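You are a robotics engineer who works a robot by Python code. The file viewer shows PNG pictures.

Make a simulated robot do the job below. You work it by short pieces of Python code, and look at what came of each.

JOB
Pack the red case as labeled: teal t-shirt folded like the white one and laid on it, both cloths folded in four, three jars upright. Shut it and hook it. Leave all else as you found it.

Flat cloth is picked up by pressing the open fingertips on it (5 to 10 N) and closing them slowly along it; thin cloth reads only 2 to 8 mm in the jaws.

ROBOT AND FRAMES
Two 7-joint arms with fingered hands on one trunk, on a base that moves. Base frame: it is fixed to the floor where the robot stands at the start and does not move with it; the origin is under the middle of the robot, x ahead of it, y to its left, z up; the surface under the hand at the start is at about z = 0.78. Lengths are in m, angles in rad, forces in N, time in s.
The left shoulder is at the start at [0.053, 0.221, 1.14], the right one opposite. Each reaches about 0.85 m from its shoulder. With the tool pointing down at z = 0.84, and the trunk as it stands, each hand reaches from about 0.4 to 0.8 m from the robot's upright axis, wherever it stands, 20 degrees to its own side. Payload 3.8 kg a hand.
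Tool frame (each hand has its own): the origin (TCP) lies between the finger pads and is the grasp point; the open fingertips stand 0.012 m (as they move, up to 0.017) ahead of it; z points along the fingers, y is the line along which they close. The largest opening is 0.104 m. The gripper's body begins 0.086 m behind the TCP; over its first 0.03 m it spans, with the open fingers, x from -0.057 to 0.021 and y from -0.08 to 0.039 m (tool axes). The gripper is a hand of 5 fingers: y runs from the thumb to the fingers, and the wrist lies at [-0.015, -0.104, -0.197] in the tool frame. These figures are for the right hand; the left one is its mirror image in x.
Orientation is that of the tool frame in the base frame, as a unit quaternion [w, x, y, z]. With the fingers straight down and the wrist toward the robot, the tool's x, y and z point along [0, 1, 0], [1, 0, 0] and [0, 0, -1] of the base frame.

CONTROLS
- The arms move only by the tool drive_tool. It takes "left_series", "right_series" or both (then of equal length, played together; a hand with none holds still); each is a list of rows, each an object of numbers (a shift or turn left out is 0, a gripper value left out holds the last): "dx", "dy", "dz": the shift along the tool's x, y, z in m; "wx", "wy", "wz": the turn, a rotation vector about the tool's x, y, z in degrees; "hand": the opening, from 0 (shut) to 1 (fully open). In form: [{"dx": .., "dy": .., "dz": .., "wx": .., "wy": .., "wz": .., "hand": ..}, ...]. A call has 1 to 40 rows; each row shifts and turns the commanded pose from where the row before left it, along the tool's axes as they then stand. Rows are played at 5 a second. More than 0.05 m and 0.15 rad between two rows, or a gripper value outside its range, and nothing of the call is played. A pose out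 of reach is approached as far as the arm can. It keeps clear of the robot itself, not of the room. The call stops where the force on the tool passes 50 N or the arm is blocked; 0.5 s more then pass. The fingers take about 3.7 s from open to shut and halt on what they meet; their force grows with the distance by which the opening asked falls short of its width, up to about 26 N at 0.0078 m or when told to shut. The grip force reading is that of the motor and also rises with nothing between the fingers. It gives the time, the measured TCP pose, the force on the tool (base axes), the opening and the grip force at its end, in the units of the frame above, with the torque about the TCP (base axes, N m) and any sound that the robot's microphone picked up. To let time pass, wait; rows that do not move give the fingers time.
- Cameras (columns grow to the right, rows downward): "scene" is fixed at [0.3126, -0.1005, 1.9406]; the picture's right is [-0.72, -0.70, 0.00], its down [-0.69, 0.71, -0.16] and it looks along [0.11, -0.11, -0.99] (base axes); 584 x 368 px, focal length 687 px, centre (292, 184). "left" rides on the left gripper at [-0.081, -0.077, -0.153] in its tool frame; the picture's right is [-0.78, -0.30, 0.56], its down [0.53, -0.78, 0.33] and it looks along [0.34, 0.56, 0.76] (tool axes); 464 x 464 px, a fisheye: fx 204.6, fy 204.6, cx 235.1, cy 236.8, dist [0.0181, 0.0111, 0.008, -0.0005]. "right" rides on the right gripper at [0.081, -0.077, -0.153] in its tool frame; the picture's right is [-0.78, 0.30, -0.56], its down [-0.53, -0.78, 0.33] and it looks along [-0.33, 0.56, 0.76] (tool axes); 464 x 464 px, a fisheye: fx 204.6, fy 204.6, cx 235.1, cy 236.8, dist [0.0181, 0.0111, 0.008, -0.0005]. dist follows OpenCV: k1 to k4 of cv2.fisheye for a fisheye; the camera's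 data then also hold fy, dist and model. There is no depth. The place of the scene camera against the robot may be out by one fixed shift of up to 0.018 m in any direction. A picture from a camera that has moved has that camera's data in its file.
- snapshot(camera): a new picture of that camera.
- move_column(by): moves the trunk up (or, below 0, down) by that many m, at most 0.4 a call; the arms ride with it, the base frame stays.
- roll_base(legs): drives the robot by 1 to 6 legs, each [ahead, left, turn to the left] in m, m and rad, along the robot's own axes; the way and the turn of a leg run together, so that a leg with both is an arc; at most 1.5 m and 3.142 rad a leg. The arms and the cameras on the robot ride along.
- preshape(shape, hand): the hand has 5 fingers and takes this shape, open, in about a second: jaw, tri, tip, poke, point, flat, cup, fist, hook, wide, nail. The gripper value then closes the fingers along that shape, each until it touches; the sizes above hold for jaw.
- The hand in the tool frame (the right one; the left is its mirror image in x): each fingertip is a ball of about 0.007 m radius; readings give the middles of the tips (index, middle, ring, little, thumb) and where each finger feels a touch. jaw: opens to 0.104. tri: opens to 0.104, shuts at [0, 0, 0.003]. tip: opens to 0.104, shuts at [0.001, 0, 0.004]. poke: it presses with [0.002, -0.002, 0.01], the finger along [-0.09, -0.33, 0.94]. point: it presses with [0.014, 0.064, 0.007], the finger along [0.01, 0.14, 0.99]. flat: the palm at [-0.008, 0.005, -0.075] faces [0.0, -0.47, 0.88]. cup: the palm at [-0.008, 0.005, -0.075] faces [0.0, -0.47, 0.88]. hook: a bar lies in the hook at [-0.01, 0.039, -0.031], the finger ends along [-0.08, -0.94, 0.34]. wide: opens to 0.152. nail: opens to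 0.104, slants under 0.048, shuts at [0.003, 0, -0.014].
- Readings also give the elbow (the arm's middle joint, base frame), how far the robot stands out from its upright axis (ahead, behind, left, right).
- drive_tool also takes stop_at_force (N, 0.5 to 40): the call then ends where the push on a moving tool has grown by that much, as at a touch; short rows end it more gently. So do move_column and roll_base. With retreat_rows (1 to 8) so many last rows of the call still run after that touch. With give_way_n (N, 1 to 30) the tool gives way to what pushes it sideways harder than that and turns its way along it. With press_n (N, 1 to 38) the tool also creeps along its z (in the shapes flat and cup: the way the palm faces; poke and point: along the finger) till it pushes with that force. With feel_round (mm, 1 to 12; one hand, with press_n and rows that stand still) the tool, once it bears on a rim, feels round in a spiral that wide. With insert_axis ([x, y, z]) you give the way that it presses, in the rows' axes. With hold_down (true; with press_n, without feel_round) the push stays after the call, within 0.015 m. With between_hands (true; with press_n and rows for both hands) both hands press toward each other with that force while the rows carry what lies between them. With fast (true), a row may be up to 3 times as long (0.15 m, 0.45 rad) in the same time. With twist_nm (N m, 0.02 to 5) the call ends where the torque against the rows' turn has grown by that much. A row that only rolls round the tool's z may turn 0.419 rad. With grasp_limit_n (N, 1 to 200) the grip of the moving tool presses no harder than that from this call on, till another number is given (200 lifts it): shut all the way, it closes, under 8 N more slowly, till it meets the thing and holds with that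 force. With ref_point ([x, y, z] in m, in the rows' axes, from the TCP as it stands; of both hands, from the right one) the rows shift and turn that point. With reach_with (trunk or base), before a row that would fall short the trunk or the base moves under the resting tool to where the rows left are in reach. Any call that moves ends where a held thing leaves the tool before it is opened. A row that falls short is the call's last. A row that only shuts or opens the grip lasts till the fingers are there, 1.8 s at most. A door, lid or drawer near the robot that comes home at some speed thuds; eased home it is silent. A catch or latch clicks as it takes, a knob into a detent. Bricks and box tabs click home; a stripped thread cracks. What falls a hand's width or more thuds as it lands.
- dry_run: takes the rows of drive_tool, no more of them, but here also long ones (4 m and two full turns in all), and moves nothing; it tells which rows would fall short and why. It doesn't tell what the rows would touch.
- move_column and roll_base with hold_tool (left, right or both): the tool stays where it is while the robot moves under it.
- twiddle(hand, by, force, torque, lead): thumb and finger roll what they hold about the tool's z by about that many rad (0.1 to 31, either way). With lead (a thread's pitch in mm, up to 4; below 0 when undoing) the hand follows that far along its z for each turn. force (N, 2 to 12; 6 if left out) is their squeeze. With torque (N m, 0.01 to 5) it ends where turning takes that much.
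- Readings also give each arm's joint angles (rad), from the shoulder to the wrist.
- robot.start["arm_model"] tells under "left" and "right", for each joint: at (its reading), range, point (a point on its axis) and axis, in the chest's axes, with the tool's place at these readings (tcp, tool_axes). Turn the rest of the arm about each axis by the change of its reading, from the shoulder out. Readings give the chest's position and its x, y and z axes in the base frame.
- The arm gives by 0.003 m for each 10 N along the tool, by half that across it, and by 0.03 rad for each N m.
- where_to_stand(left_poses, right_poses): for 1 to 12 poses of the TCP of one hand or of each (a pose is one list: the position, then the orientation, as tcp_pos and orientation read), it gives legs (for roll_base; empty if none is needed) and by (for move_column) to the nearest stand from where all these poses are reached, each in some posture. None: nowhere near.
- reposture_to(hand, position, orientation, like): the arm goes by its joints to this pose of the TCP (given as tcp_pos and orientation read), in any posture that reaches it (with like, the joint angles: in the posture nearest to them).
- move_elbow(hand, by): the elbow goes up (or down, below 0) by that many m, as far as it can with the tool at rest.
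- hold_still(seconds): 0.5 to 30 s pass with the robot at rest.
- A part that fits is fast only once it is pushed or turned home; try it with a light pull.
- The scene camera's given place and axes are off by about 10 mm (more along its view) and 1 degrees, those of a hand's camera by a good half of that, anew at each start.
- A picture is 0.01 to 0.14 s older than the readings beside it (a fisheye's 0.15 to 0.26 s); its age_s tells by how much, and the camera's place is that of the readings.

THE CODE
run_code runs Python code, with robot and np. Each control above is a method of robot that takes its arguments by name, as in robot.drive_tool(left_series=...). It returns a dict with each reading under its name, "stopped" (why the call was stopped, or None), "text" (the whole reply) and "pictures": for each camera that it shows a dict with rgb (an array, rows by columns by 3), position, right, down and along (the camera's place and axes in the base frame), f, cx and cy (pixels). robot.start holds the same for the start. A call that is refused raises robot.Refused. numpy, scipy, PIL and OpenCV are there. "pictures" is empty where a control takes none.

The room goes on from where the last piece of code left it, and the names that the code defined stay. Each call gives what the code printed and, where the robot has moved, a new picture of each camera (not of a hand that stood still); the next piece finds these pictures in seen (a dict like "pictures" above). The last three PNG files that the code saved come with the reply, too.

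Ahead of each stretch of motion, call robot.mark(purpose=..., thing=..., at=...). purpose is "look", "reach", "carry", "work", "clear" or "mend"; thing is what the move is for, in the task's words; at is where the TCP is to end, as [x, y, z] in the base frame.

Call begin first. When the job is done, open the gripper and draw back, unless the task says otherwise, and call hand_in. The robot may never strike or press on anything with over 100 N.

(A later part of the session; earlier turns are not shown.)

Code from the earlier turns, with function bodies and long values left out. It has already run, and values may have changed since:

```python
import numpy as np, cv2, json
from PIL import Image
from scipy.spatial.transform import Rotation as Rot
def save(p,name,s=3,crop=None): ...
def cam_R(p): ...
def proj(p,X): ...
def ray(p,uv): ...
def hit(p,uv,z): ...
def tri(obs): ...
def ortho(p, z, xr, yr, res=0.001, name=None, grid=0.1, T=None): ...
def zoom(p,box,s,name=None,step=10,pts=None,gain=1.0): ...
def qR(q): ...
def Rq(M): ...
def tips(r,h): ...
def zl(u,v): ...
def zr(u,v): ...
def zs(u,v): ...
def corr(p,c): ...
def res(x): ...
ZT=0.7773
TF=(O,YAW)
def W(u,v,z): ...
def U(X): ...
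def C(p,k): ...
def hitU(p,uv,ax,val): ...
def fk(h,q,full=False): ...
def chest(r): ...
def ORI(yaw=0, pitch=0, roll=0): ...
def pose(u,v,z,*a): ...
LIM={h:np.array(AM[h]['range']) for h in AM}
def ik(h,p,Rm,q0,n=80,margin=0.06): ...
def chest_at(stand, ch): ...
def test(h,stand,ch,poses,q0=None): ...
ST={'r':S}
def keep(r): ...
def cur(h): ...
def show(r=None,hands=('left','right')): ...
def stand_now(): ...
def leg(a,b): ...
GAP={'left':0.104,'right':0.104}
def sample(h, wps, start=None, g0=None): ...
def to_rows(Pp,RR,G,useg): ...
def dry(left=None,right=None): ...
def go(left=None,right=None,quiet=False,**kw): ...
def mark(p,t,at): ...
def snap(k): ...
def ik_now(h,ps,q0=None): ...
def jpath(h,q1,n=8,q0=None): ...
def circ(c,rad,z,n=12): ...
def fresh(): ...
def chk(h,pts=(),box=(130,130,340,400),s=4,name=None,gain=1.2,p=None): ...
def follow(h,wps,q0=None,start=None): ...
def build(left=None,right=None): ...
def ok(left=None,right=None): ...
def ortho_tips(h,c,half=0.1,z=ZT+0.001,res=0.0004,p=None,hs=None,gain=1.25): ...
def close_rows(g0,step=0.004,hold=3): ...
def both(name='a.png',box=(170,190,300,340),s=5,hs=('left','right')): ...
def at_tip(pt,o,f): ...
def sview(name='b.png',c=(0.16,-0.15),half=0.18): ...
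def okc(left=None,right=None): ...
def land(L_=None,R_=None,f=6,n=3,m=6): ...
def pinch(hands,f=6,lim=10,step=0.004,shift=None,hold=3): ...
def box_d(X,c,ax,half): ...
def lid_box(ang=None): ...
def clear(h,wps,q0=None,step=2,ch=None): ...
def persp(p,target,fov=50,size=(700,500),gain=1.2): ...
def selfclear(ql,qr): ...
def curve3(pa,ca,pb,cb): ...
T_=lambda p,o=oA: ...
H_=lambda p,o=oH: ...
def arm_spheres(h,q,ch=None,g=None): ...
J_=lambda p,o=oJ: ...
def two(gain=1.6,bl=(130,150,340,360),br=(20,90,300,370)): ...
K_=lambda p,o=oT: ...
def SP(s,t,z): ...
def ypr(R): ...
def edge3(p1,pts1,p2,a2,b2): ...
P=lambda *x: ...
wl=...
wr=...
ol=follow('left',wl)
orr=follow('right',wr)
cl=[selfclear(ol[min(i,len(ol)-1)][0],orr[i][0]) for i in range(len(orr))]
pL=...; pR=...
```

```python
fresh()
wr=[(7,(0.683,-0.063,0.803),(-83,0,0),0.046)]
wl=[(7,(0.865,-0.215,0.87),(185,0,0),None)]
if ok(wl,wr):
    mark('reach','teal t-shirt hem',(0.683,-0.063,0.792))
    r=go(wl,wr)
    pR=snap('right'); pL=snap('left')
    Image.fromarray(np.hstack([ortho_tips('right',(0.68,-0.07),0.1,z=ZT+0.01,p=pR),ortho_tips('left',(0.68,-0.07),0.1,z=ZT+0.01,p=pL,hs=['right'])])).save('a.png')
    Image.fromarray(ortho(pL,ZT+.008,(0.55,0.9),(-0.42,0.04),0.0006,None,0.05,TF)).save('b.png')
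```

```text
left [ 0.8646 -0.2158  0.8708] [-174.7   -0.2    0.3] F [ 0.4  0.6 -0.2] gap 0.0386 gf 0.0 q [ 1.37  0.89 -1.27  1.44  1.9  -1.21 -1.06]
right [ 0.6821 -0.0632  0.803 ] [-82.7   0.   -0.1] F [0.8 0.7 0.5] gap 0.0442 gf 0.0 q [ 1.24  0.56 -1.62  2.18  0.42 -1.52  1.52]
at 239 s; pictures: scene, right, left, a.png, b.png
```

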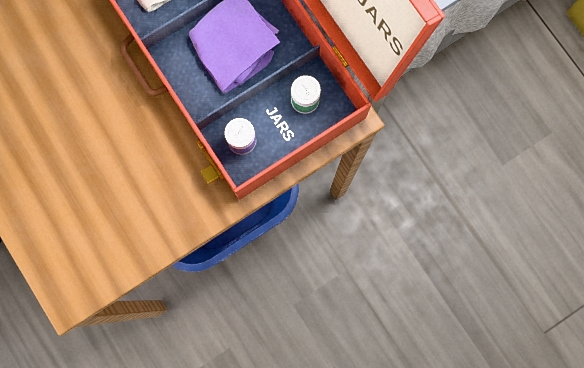

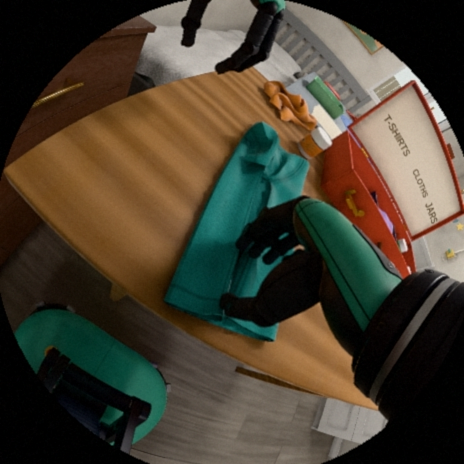

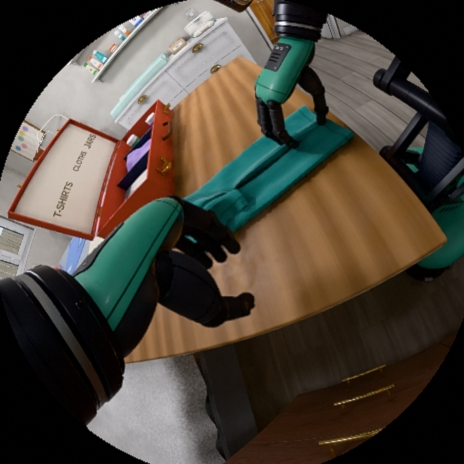

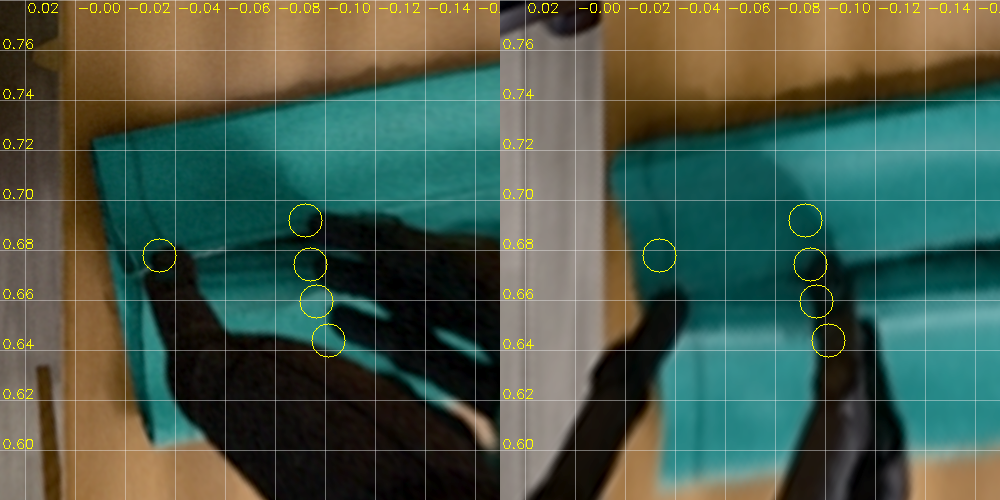

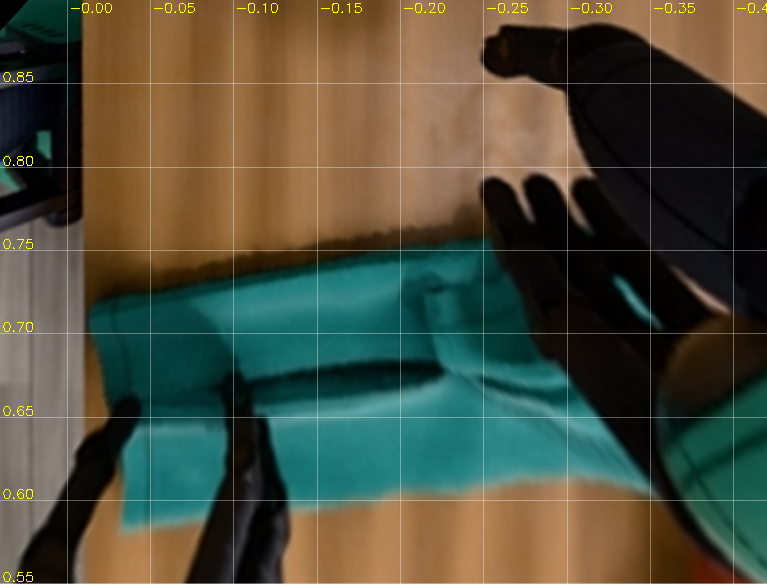

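```python
fresh()
r=land(None,(0.685,-0.0635,0.796),f=7,n=2,m=6)
r=pinch(['right'],7,10,shift={'right':(0.002,-0.015,0)})
pL,pR=two(1.5,(220,60,380,220),(150,200,330,380))
```

```text
right [ 0.6866 -0.0629  0.7907] [-82.7  -0.    0. ] F [0.1 1.7 7. ] gap 0.0456 gf 0.1 q [ 1.22  0.55 -1.63  2.15  0.39 -1.5   1.53]
right [ 0.6876 -0.078   0.7899] [-82.7   0.1  -0.1] F [-0.7  1.1  6.2] gap 0.0126 gf 10.0 q [ 1.23  0.54 -1.62  2.11  0.41 -1.48  1.5 ]
right tips [0.0061, 0.0112, 0.0023] [-0.0121, 0.012, 0.0028] [0.001, -0.0091, 0.0009]
at 245 s; pictures: scene, right, a.png
```

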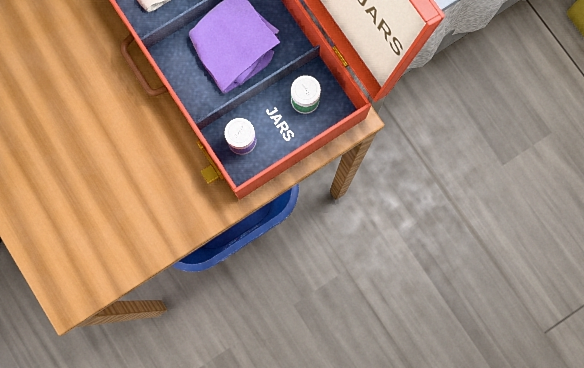

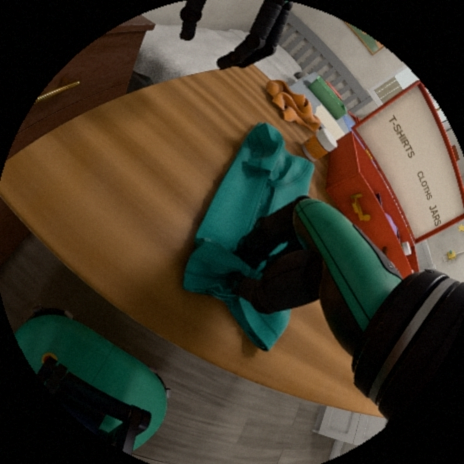

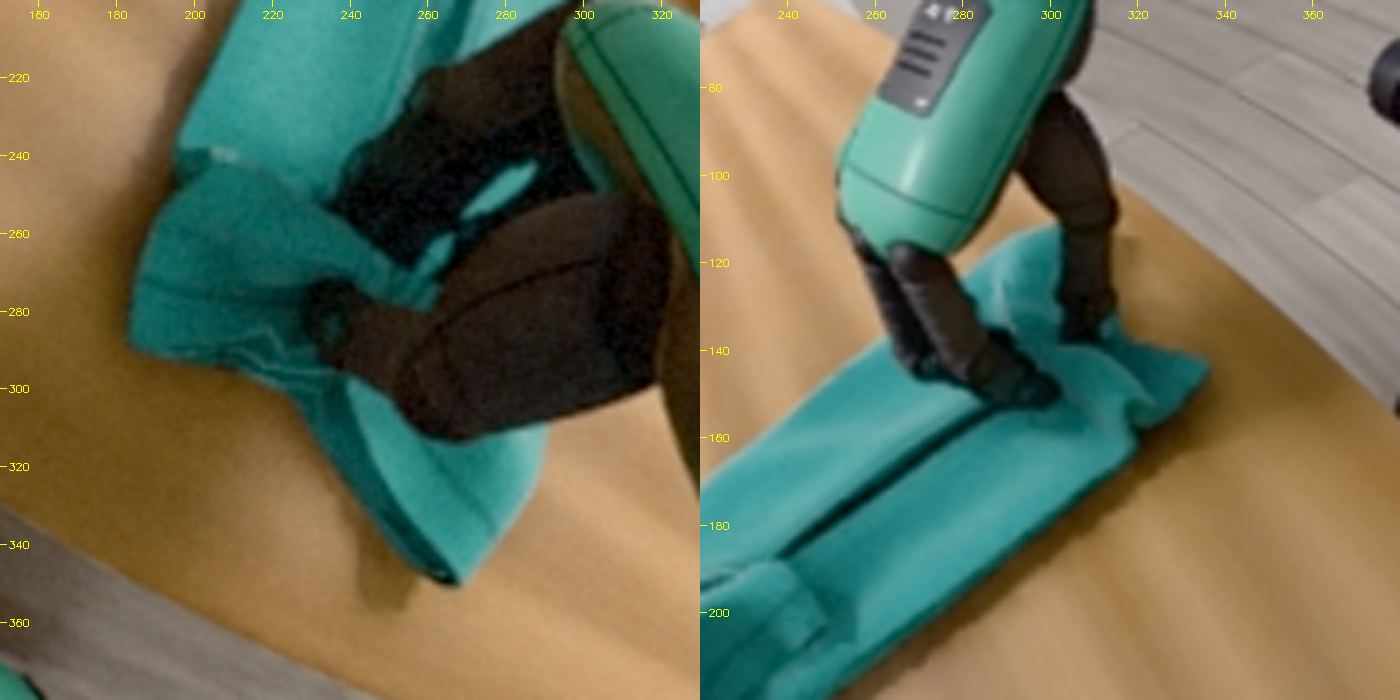

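```python
fresh()
wr=[(3,(0.689,-0.088,0.815),None,None),(6,(0.694,-0.125,0.857),(-83,-5,0),None),(9,(0.70,-0.18,0.874),(-83,-12,0),None)]
wr2=wr+[(12,(0.705,-0.23,0.861),(-83,-18,0),None),(16,(0.71,-0.263,0.832),(-83,-24,0),None)]
orr=follow('right',wr2); ql=np.array(ST['r']['left_joint angles'])
print(min(selfclear(ql,q) for q,e in orr),orr[-1],ok(None,wr2))
mark('work','teal t-shirt: fold hem to collar',wr2[-1][1])
r=go(None,wr)
pL,pR=two(1.5,(170,90,350,270),(130,170,350,390))
```

```text
(np.float64(0.034), 'palm', 'cam') (array([ 1.4484,  0.0405, -1.3495,  0.895 ,  1.0828, -1.3873,  0.7115]), np.float64(3.9325488297585434e-06)) True
right [ 0.6995 -0.1803  0.8703] [-83.1 -12.4  -0. ] F [0.3 0.2 0.3] gap 0.012 gf 9.6 q [ 1.4   0.37 -1.37  1.67  0.9  -1.49  1.12]
at 247 s; pictures: scene, right, a.png
```

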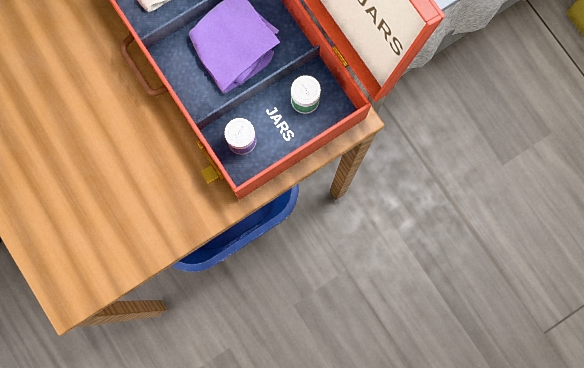

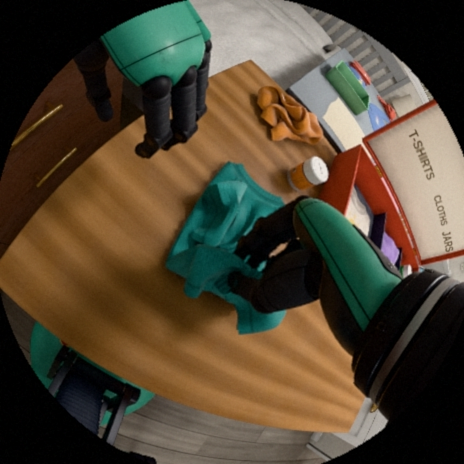

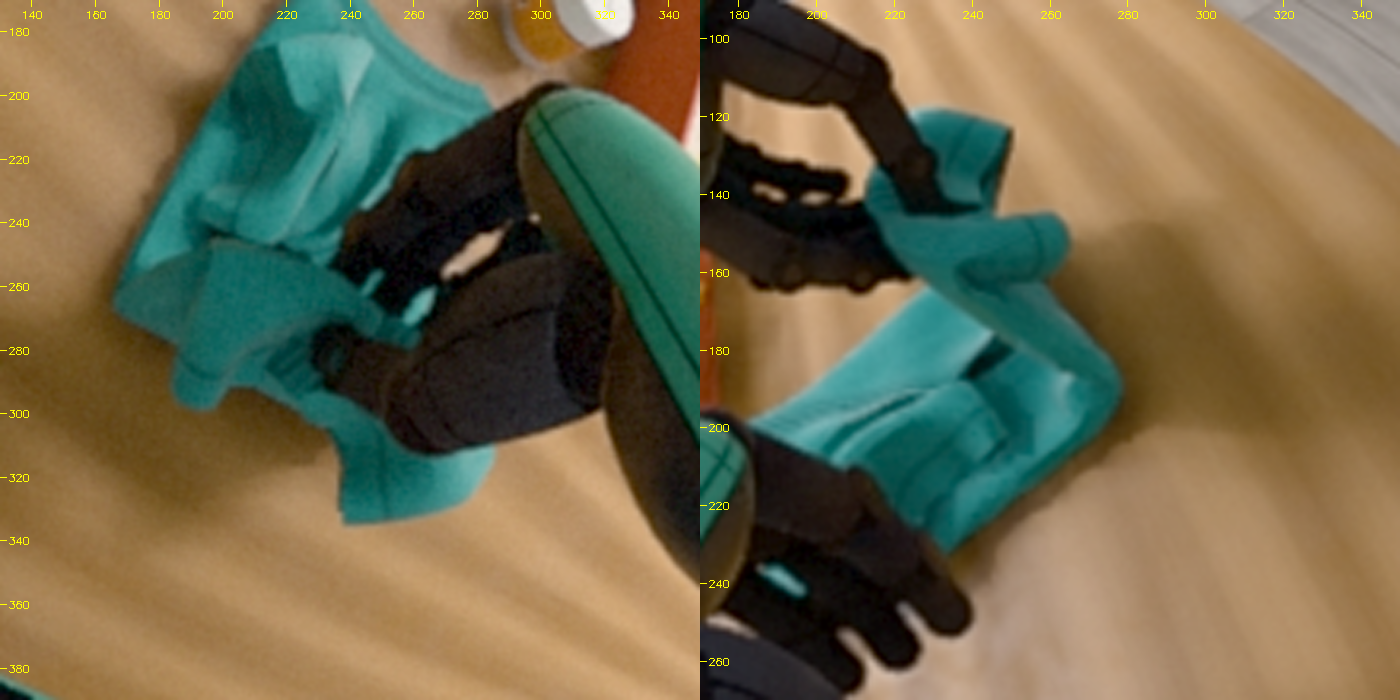

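```python
fresh()
wr=[(3,(0.705,-0.225,0.860),(-83,-18,0),None),(8,(0.71,-0.263,0.830),(-83,-24,0),None)]
r=go(None,wr)
pL,pR=two(1.5,(150,110,350,310),(130,170,350,390))
Image.fromarray(np.hstack([ortho(p,ZT+.01,(0.55,0.9),(-0.45,-0.05),0.0006,None,0.05,TF) for p in(pR,pL)])).save('b.png')
```

```text
right [ 0.7098 -0.2632  0.8299] [-83.  -24.    0.1] F [ 0.1 -0.1  0.6] gap 0.0118 gf 10.2 q [ 1.44  0.04 -1.34  0.89  1.07 -1.39  0.71]
at 250 s; pictures: scene, right, a.png, b.png
```

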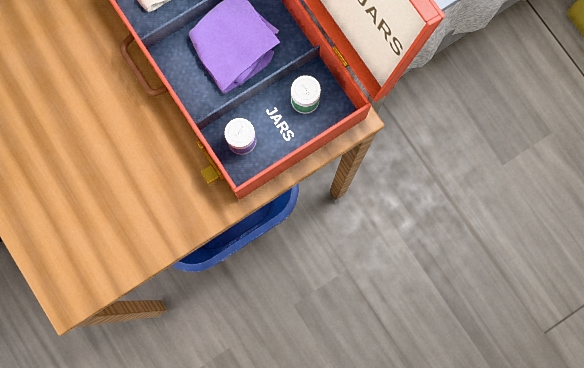

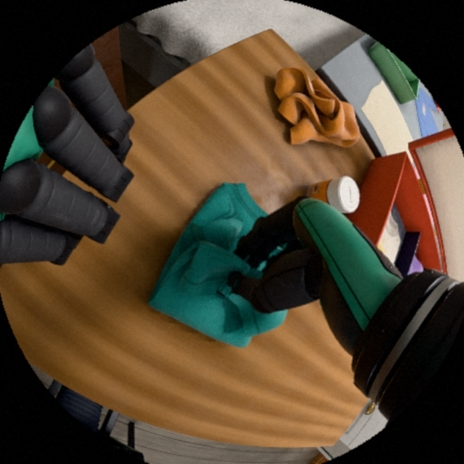

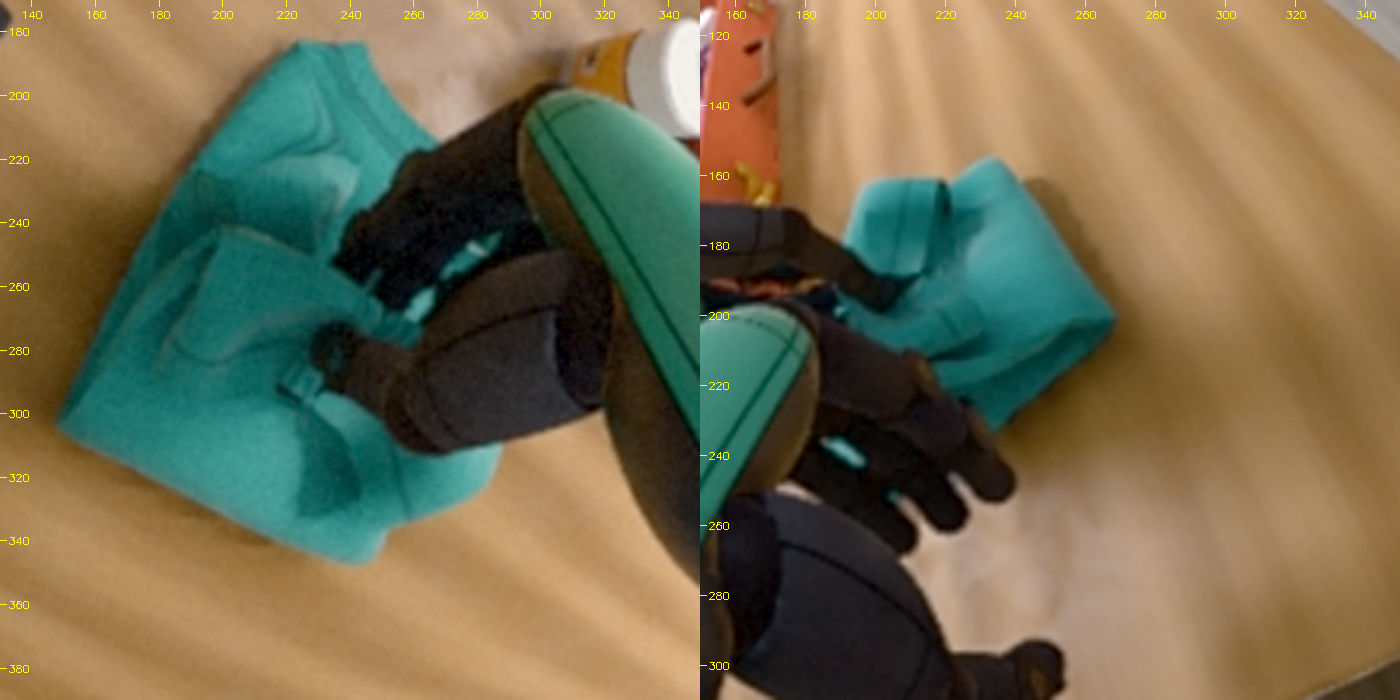

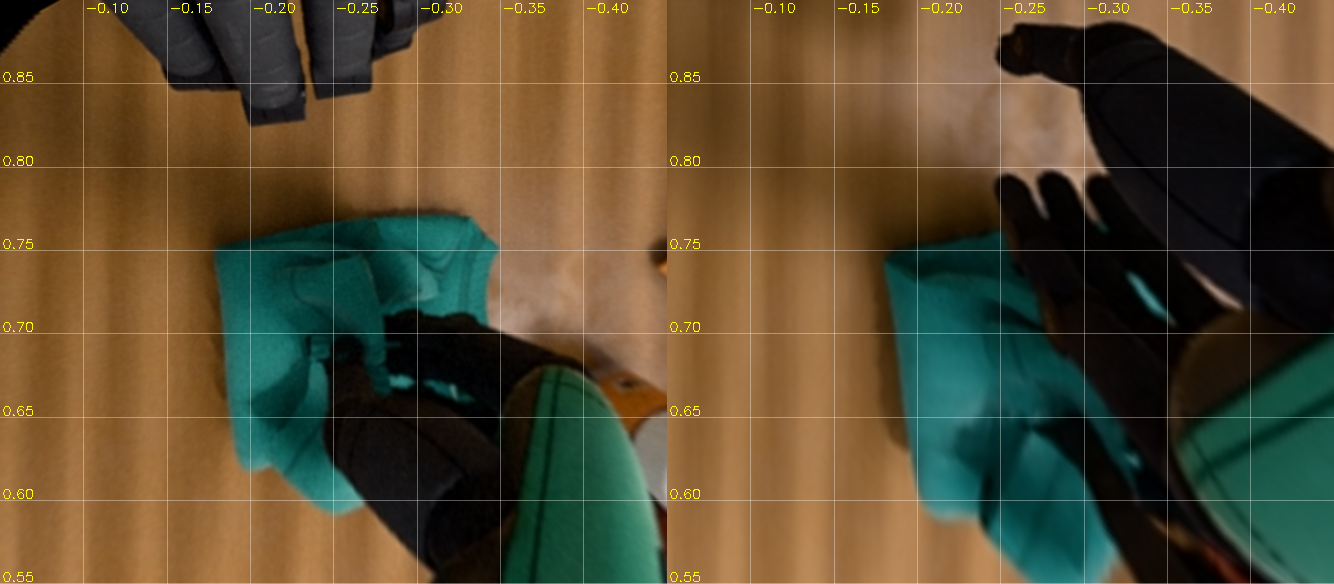

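```python
fresh()
wr=[(6,(0.711,-0.272,0.832),None,0.03),(11,(0.712,-0.285,0.872),(-78,-14,0),0.036),(22,(0.695,-0.23,0.885),(5,-8,0),0.036),(34,(0.688,-0.185,0.845),(95,-10,0),0.038)]
orr=follow('right',wr); ql=np.array(ST['r']['left_joint angles'])
print(min(selfclear(ql,q) for q,e in orr)); 
for q,e in orr[::4]+orr[-1:]: print(q.round(2),round(e,3))
print(ok(None,wr))
q,e=ik_now('right',(0.688,-0.19,0.79,95,-10,0),orr[-1][0]); print(q.round(2),e)
q,e=ik_now('right',(0.68,-0.22,0.98,95,-25,0),orr[-1][0]); print(q.round(2),e)
```

```text
(np.float64(0.034), 'palm', 'cam')
[ 1.44  0.04 -1.34  0.89  1.07 -1.39  0.71] 0.0
[ 1.45  0.02 -1.34  0.85  1.07 -1.38  0.69] 0.0
[ 1.47  0.02 -1.33  0.85  1.07 -1.37  0.67] 0.0
[ 1.48  0.14 -1.33  1.08  1.03 -1.3   0.64] 0.0
[ 1.45  0.24 -1.28  1.17  1.21 -1.23  0.13] 0.0
[ 1.42  0.27 -1.22  1.17  1.47 -1.29 -0.57] 0.0
[ 1.43  0.2  -1.2   1.03  1.63 -1.49 -1.2 ] 0.0
[ 1.47  0.05 -1.27  0.84  1.66 -1.75 -1.86] 0.0
[ 1.48 -0.01 -1.37  0.81  1.6  -1.88 -2.3 ] 0.0
[ 1.48 -0.02 -1.39  0.82  1.59 -1.89 -2.37] 0.0
stretched 1.27 rows 43
Traceback (most recent call last):
  File "code105", line 6, in <module>
    print(ok(None,wr))
          ~~^^^^^^^^^
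  File "code20", line 17, in ok
    t=robot.dry_run(**build(left,right))['text']; t='\n'.join(l for l in t.split('\n') if 'fingertips' not in l)
      ~~~~~~~~~~~~~^^^^^^^^^^^^^^^^^^^^^
Refused: the rows must be a list of 1 to 40 entries
at 250 s; pictures: none, as the robot has not moved
```

```python
ch=(0.0116,1.1458,0.149)
print(stand_now())
for st in[(0.679,0.328,-90.5),(0.679,0.255,-90),(0.62,0.255,-90)]:
    print(st)
    test('right',st,ch,[(0.688,-0.19,0.79,95,-10,0),(0.69,-0.23,0.88,95,-25,0),(0.69,-0.27,0.99,85,-30,0),(0.60,-0.33,1.06,0,0,0),(0.457,-0.50,1.05,-90,25,0),(0.457,-0.575,0.96,-90,25,0),(0.457,-0.5,0.89,-90,10,0),(0.457,-0.427,0.825,-90,-5,0)],orr[-1][0])
def Q(*ps): 
    R_=ORI(*ps[3:]); x,y,z,w=Rot.from_matrix(R_).as_quat(); return [float(a) for a in list(W(*ps[:3]))+[w,x,y,z]]
print(robot.where_to_stand(right_poses=[Q(0.457,-0.575,0.96,-90,25,0),Q(0.457,-0.427,0.825,-90,-5,0),Q(0.688,-0.19,0.79,95,-10,0)])['text'])
```

```text
(np.float64(0.6790042854233044), np.float64(0.3275676729727581), np.float64(-90.54592422598277))
(0.679, 0.328, -90.5)
r (0.688, -0.19, 0.79, 95, -10, 0) err 0.000 [ 1.46 -0.1  -1.56  0.63  1.68 -1.76 -2.49] elb [0.51 0.   1.07]
r (0.69, -0.23, 0.88, 95, -25, 0) err 0.000 [ 1.66  0.06 -1.6   0.97  1.69 -1.66 -2.32] elb [ 0.47 -0.01  1.12]
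r (0.69, -0.27, 0.99, 85, -30, 0) err 0.000 [ 1.85 -0.05 -1.56  0.73  1.74 -1.75 -2.27] elb [ 0.5  -0.01  1.18]
r (0.6, -0.33, 1.06, 0, 0, 0) err 0.011 [ 1.86  0.02 -1.06  0.19  1.73 -1.65 -1.32] elb [ 0.47 -0.01  1.19]
r (0.457, -0.5, 1.05, -90, 25, 0) err 1.014 [ 2.91 -0.34 -1.13  0.09  1.63 -1.22 -1.73] elb [0.58 0.19 1.39]
r (0.457, -0.575, 0.96, -90, 25, 0) err 0.397 [ 1.82  0.08 -2.51  0.17  0.02  0.47 -2.94] elb [ 0.45 -0.01  1.15]
r (0.457, -0.5, 0.89, -90, 10, 0) err 0.027 [ 1.61  0.12 -1.65  0.21 -1.61  0.59 -2.94] elb [ 0.45 -0.01  1.1 ]
r (0.457, -0.427, 0.825, -90, -5, 0) err 0.022 [ 1.54  0.15 -1.59  0.25 -1.65  0.83 -2.94] elb [ 0.44 -0.01  1.09]
(0.679, 0.255, -90)
r (0.688, -0.19, 0.79, 95, -10, 0) err 0.000 [ 1.35  0.16 -1.46  1.22  1.6  -1.76 -2.16] elb [ 0.44 -0.07  1.04]
r (0.69, -0.23, 0.88, 95, -25, 0) err 0.000 [ 1.54  0.24 -1.45  1.42  1.57 -1.72 -2.05] elb [ 0.42 -0.08  1.09]
r (0.69, -0.27, 0.99, 85, -30, 0) err 0.000 [ 1.75  0.18 -1.39  1.28  1.66 -1.8  -1.94] elb [ 0.43 -0.09  1.15]
r (0.6, -0.33, 1.06, 0, 0, 0) err 0.000 [ 1.72  0.47 -1.17  1.08  1.9  -1.54 -0.91] elb [ 0.35 -0.07  1.15]
r (0.457, -0.5, 1.05, -90, 25, 0) err 0.000 [ 1.65  0.71 -1.34  1.31  0.78 -0.87  0.79] elb [ 0.29 -0.04  1.13]
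r (0.457, -0.575, 0.96, -90, 25, 0) err 0.000 [ 1.57  0.39 -1.36  0.7   0.85 -0.56  0.59] elb [ 0.37 -0.07  1.1 ]
r (0.457, -0.5, 0.89, -90, 10, 0) err 0.000 [ 1.49  0.55 -1.37  1.01  0.92 -0.81  0.62] elb [ 0.33 -0.05  1.09]
r (0.457, -0.427, 0.825, -90, -5, 0) err 0.000 [ 1.41  0.62 -1.38  1.13  1.04 -0.99  0.6 ] elb [ 0.31 -0.04  1.07]
(0.62, 0.255, -90)
r (0.688, -0.19, 0.79, 95, -10, 0) err 0.000 [ 1.45 -0.04 -1.61  1.    1.75 -1.67 -2.17] elb [ 0.44 -0.08  1.06]
r (0.69, -0.23, 0.88, 95, -25, 0) err 0.000 [ 1.64  0.05 -1.58  1.23  1.69 -1.63 -2.05] elb [ 0.41 -0.09  1.12]
r (0.69, -0.27, 0.99, 85, -30, 0) err 0.000 [ 1.88 -0.01 -1.58  1.07  1.83 -1.68 -1.96] elb [ 0.43 -0.08  1.19]
r (0.6, -0.33, 1.06, 0, 0, 0) err 0.000 [ 1.84  0.36 -1.4   1.02  2.06 -1.4  -0.89] elb [ 0.32 -0.08  1.18]
r (0.457, -0.5, 1.05, -90, 25, 0) err 0.000 [ 1.89  0.61 -1.7   1.3   0.84 -0.82  1.05] elb [ 0.26 -0.05  1.18]
r (0.457, -0.575, 0.96, -90, 25, 0) err 0.000 [ 1.68  0.29 -1.67  0.68  0.91 -0.54  0.84] elb [ 0.34 -0.08  1.13]
r (0.457, -0.5, 0.89, -90, 10, 0) err 0.000 [ 1.63  0.45 -1.66  0.99  1.   -0.77  0.83] elb [ 0.3  -0.07  1.11]
r (0.457, -0.427, 0.825, -90, -5, 0) err 0.000 [ 1.56  0.52 -1.65  1.12  1.13 -0.94  0.78] elb [ 0.28 -0.06  1.1 ]
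legs: [[0.075, -0.15, 0.0], [0.0, 0.0, 0.262]]
by: -0.2
at 250 s; pictures: scene
```

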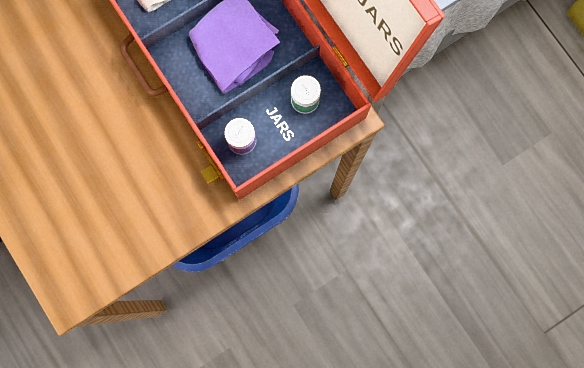

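```python
wr=[(6,(0.711,-0.272,0.832),None,0.03),(11,(0.712,-0.285,0.872),(-76,-14,0),0.036),(25,(0.695,-0.225,0.885),(15,-8,0),0.038)]
if ok(None,wr):
    mark('clear','teal t-shirt: let go of the hem',wr[-1][1])
    r=go(None,wr)
    pL,pR=two(1.5,(150,110,350,310),(110,150,350,390))
    Image.fromarray(np.hstack([ortho(p,ZT+.012,(0.55,0.9),(-0.45,-0.05),0.0006,None,0.05,TF) for p in(pR,pL)])).save('b.png')
```

```text
stretched 1.04 rows 26
stretched 1.04 rows 26
right [ 0.6948 -0.2248  0.8854] [14.7 -7.9 -0.2] F [ 0.6  0.4 -0.1] gap 0.0392 gf 0.0 q [ 1.42  0.22 -1.17  1.08  1.59 -1.45 -1.06]
at 255 s; pictures: scene, right, a.png, b.png
```

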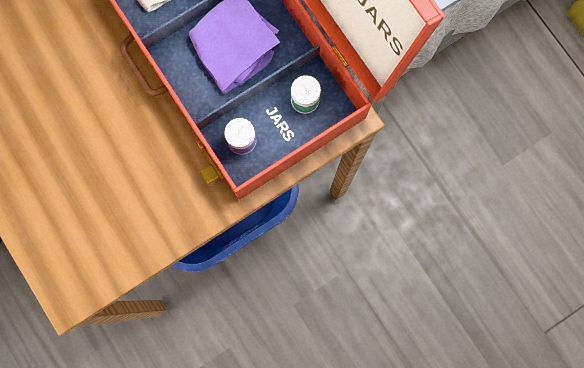

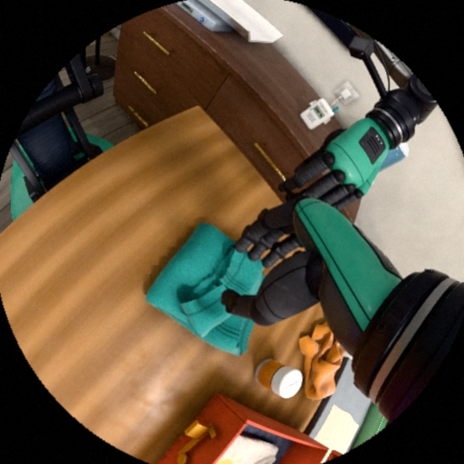

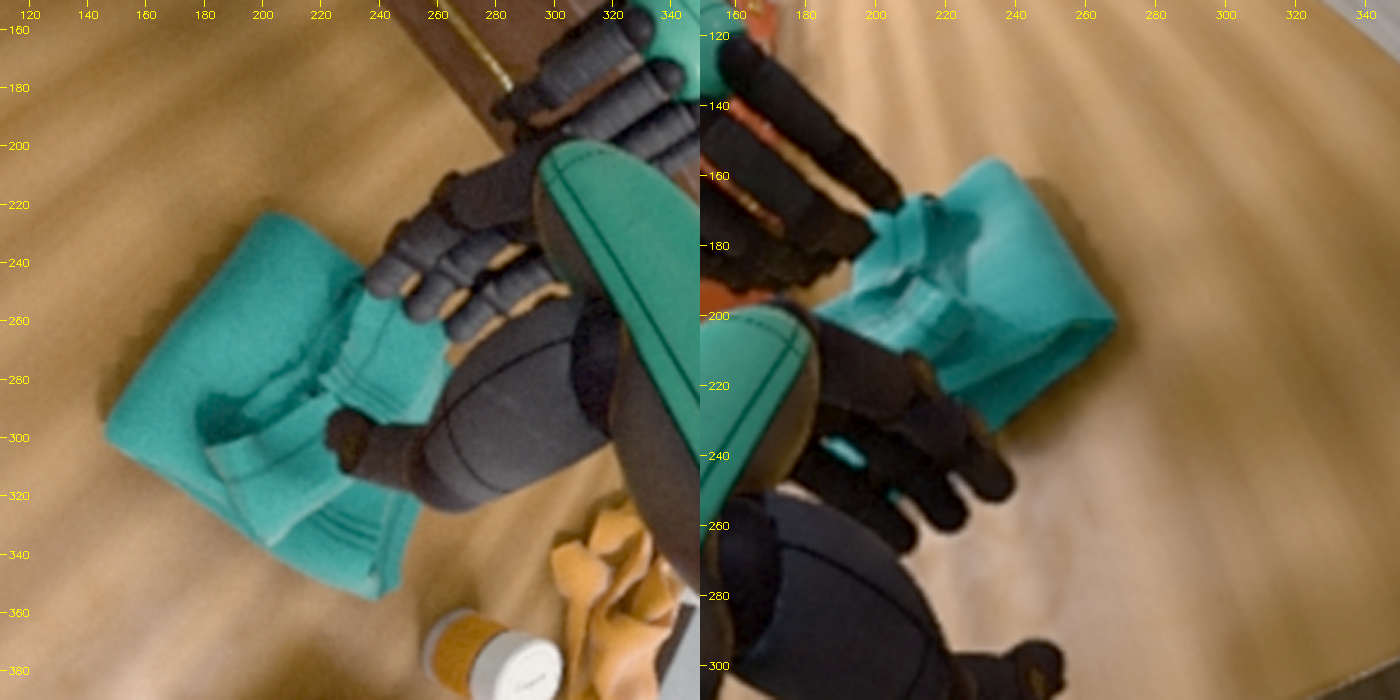

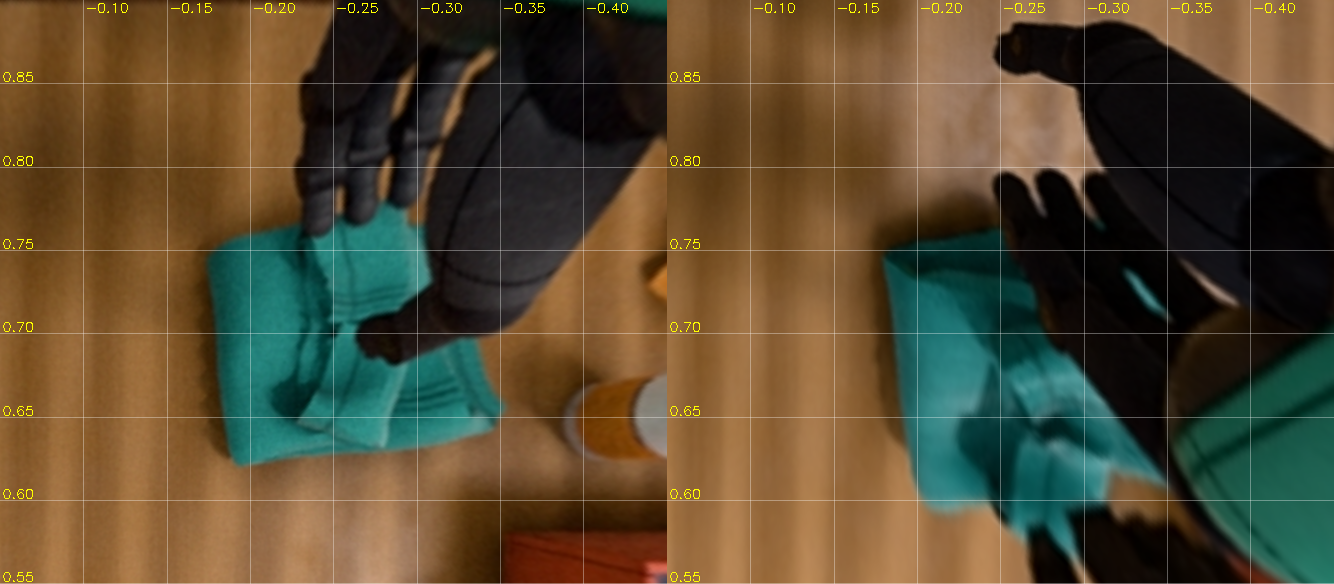

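```python
fresh()
wr=[(8,(0.690,-0.195,0.862),(70,-10,0),None),(14,(0.689,-0.193,0.822),(96,-12,0),0.038)]
if ok(None,wr):
    mark('reach','folded teal t-shirt',(0.689,-0.193,0.795))
    r=go(None,wr)
    pL,pR=two(1.5,(150,110,350,310),(110,150,350,390))
    Image.fromarray(np.hstack([ortho_tips('right',(0.69,-0.22),0.12,z=ZT+0.012,p=pR),ortho_tips('left',(0.69,-0.22),0.12,z=ZT+0.012,p=pL,hs=['right'])])).save('b.png')
```

```text
stretched 1.08 rows 15
stretched 1.08 rows 15
right [ 0.6891 -0.1925  0.8223] [ 96.4 -11.6   0.1] F [0.6 0.9 0.3] gap 0.0392 gf 0.1 q [ 1.48 -0.04 -1.47  0.77  1.61 -1.82 -2.43]
at 259 s; pictures: scene, right, a.png, b.png
```

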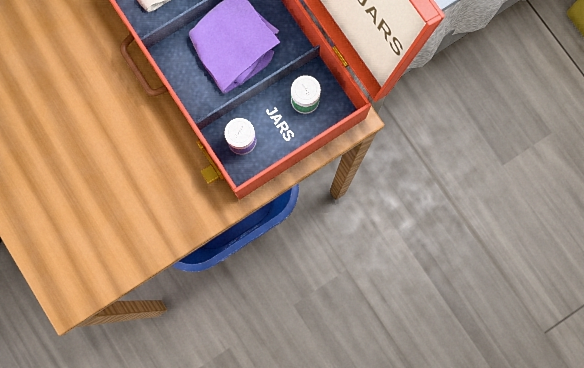

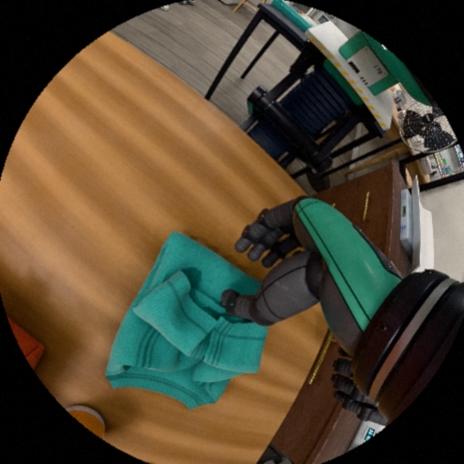

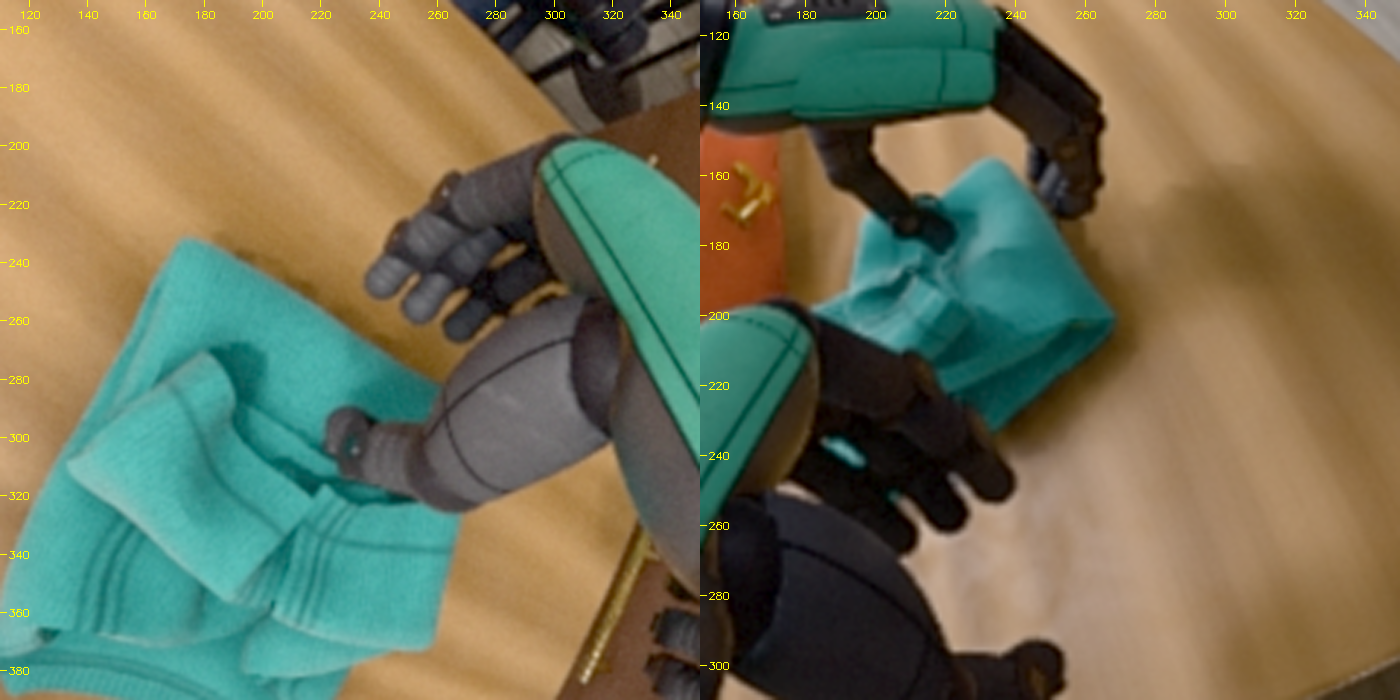

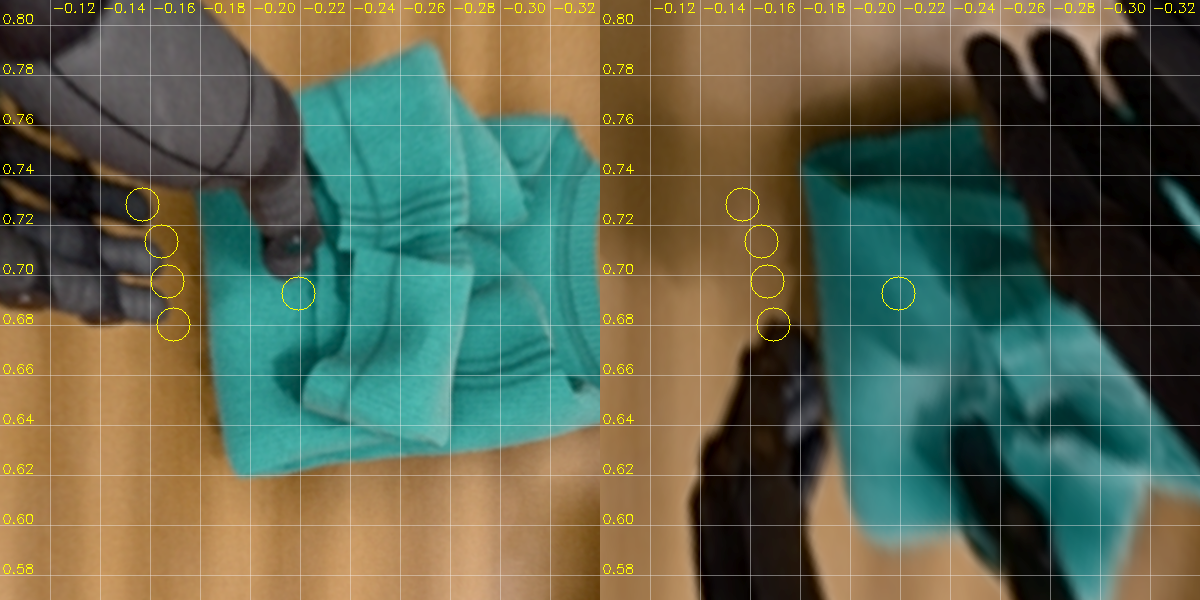

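```python
fresh()
r=go(None,[(5,(0.685,-0.1925,0.798),(96,-12,-3),None)],quiet=True)
r=go(None,[(6,None,None)],press_n=5)
for t in tips(r,'right'): print(U(t).round(4))
print([l for l in r['text'].split('\n') if 'touch' in l])
pL,pR=two(1.5,(170,130,300,260),(160,200,320,360))
```

```text
right [ 0.6854 -0.1938  0.79  ] [ 95.8 -12.3  -2.8] F [0.6 1.  2.4] gap 0.037 gf 0.0 q [ 1.42 -0.02 -1.46  0.76  1.59 -1.75 -2.48]
  | right_touch: [[0.0095, 0.0271, 0.0121], -, -, -, -]
[ 0.6772 -0.1706  0.7802]
[ 0.694  -0.1684  0.781 ]
[ 0.7101 -0.1658  0.7863]
[ 0.7242 -0.1582  0.7971]
[ 0.6889 -0.2205  0.7928]
['right_touch: [[0.0095, 0.0271, 0.0121], -, -, -, -]']
at 262 s; pictures: scene, right, a.png
```

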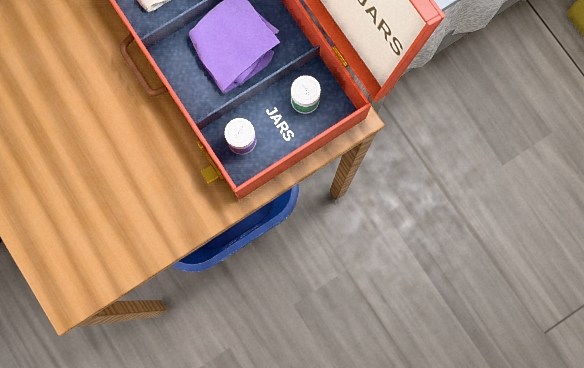

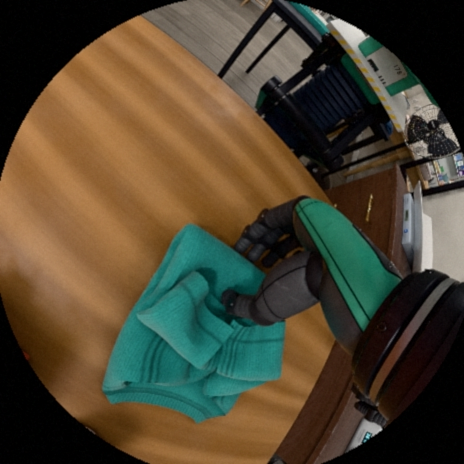

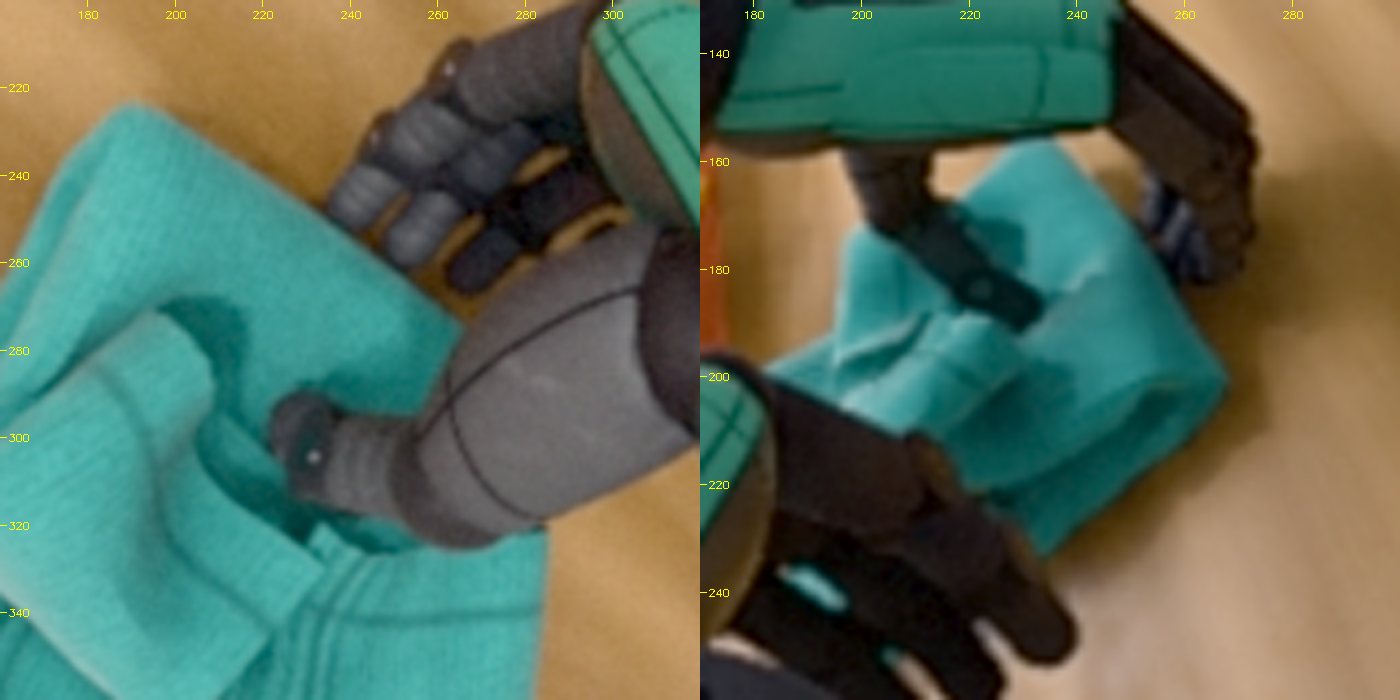

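```python
fresh()
GAP['right']=0.037
r=pinch(['right'],3,10,shift={'right':(0.001,-0.010,0.002)})
print([l for l in r['text'].split('\n') if 'touch' in l])
pL,pR=two(1.5,(170,130,300,260),(160,200,320,360))
```

```text
right [ 0.6865 -0.2051  0.7887] [ 95.7 -12.3  -2.7] F [0.6 1.9 3.2] gap 0.0132 gf 10.2 q [ 1.44 -0.09 -1.46  0.62  1.58 -1.75 -2.55]
right tips [0.0058, 0.0128, 0.0039] [-0.0117, 0.013, 0.0031] [0.0007, -0.0059, 0.0014]
[]
at 265 s; pictures: scene, right, a.png
```

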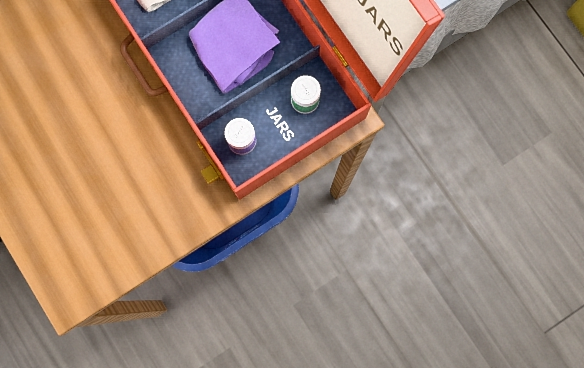

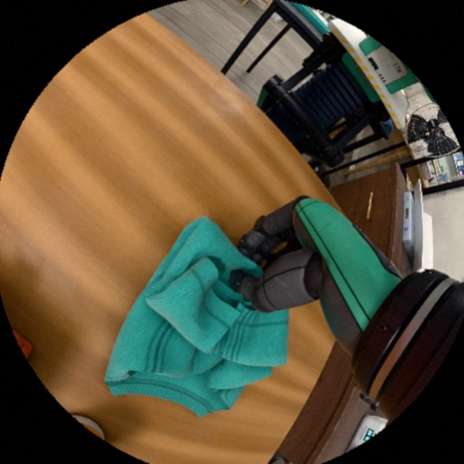

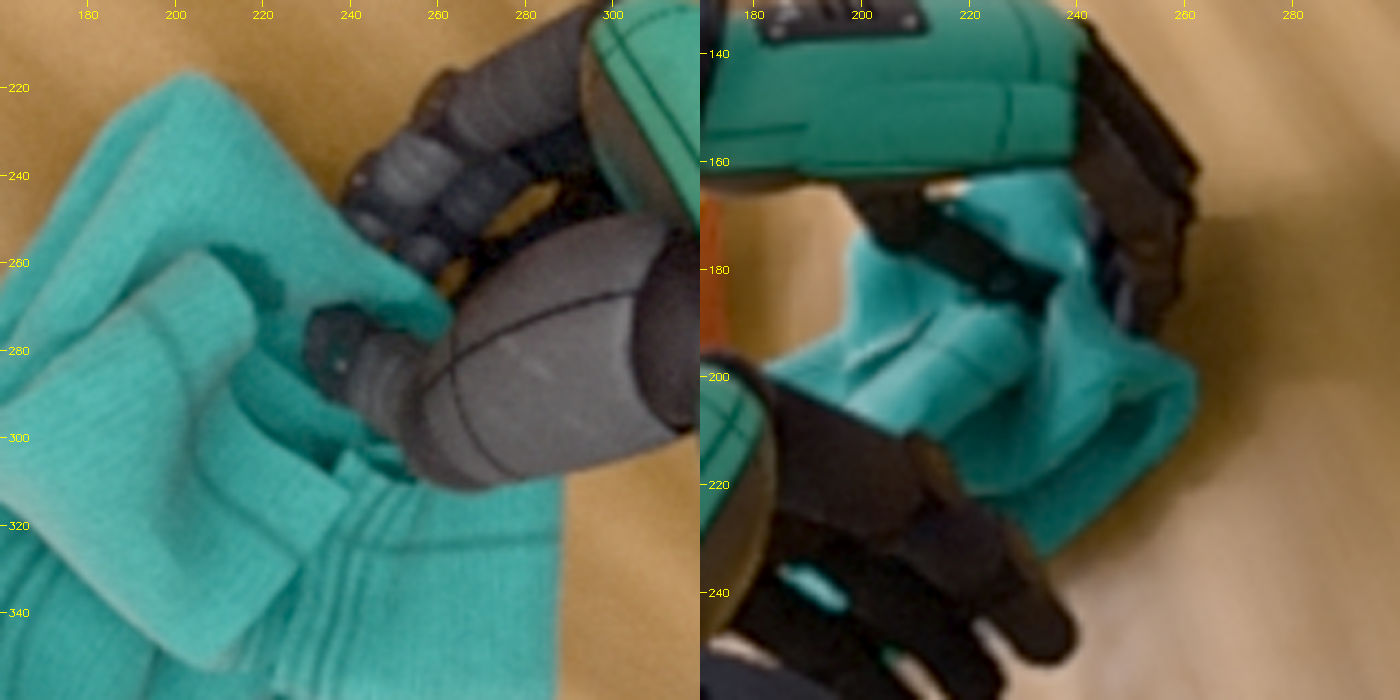

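```python
fresh()
wr=[(3,(0.687,-0.207,0.815),(96,-16,-2),None),(8,(0.689,-0.222,0.90),(95,-27,0),None),(15,(0.69,-0.245,0.985),(88,-30,0),None)]
if ok(None,wr):
    mark('carry','folded teal t-shirt',(0.457,-0.427,0.825))
    r=go(None,wr)
    pL,pR=two(1.5,(60,0,330,270),(130,200,350,420))
```

```text
right [ 0.6888 -0.2458  0.9839] [ 88.4 -29.8  -0. ] F [ 1.1  0.7 -0.9] gap 0.0112 gf 10.1 q [ 1.76  0.06 -1.4   0.97  1.61 -1.81 -2.19]
at 269 s; pictures: scene, right, a.png
```

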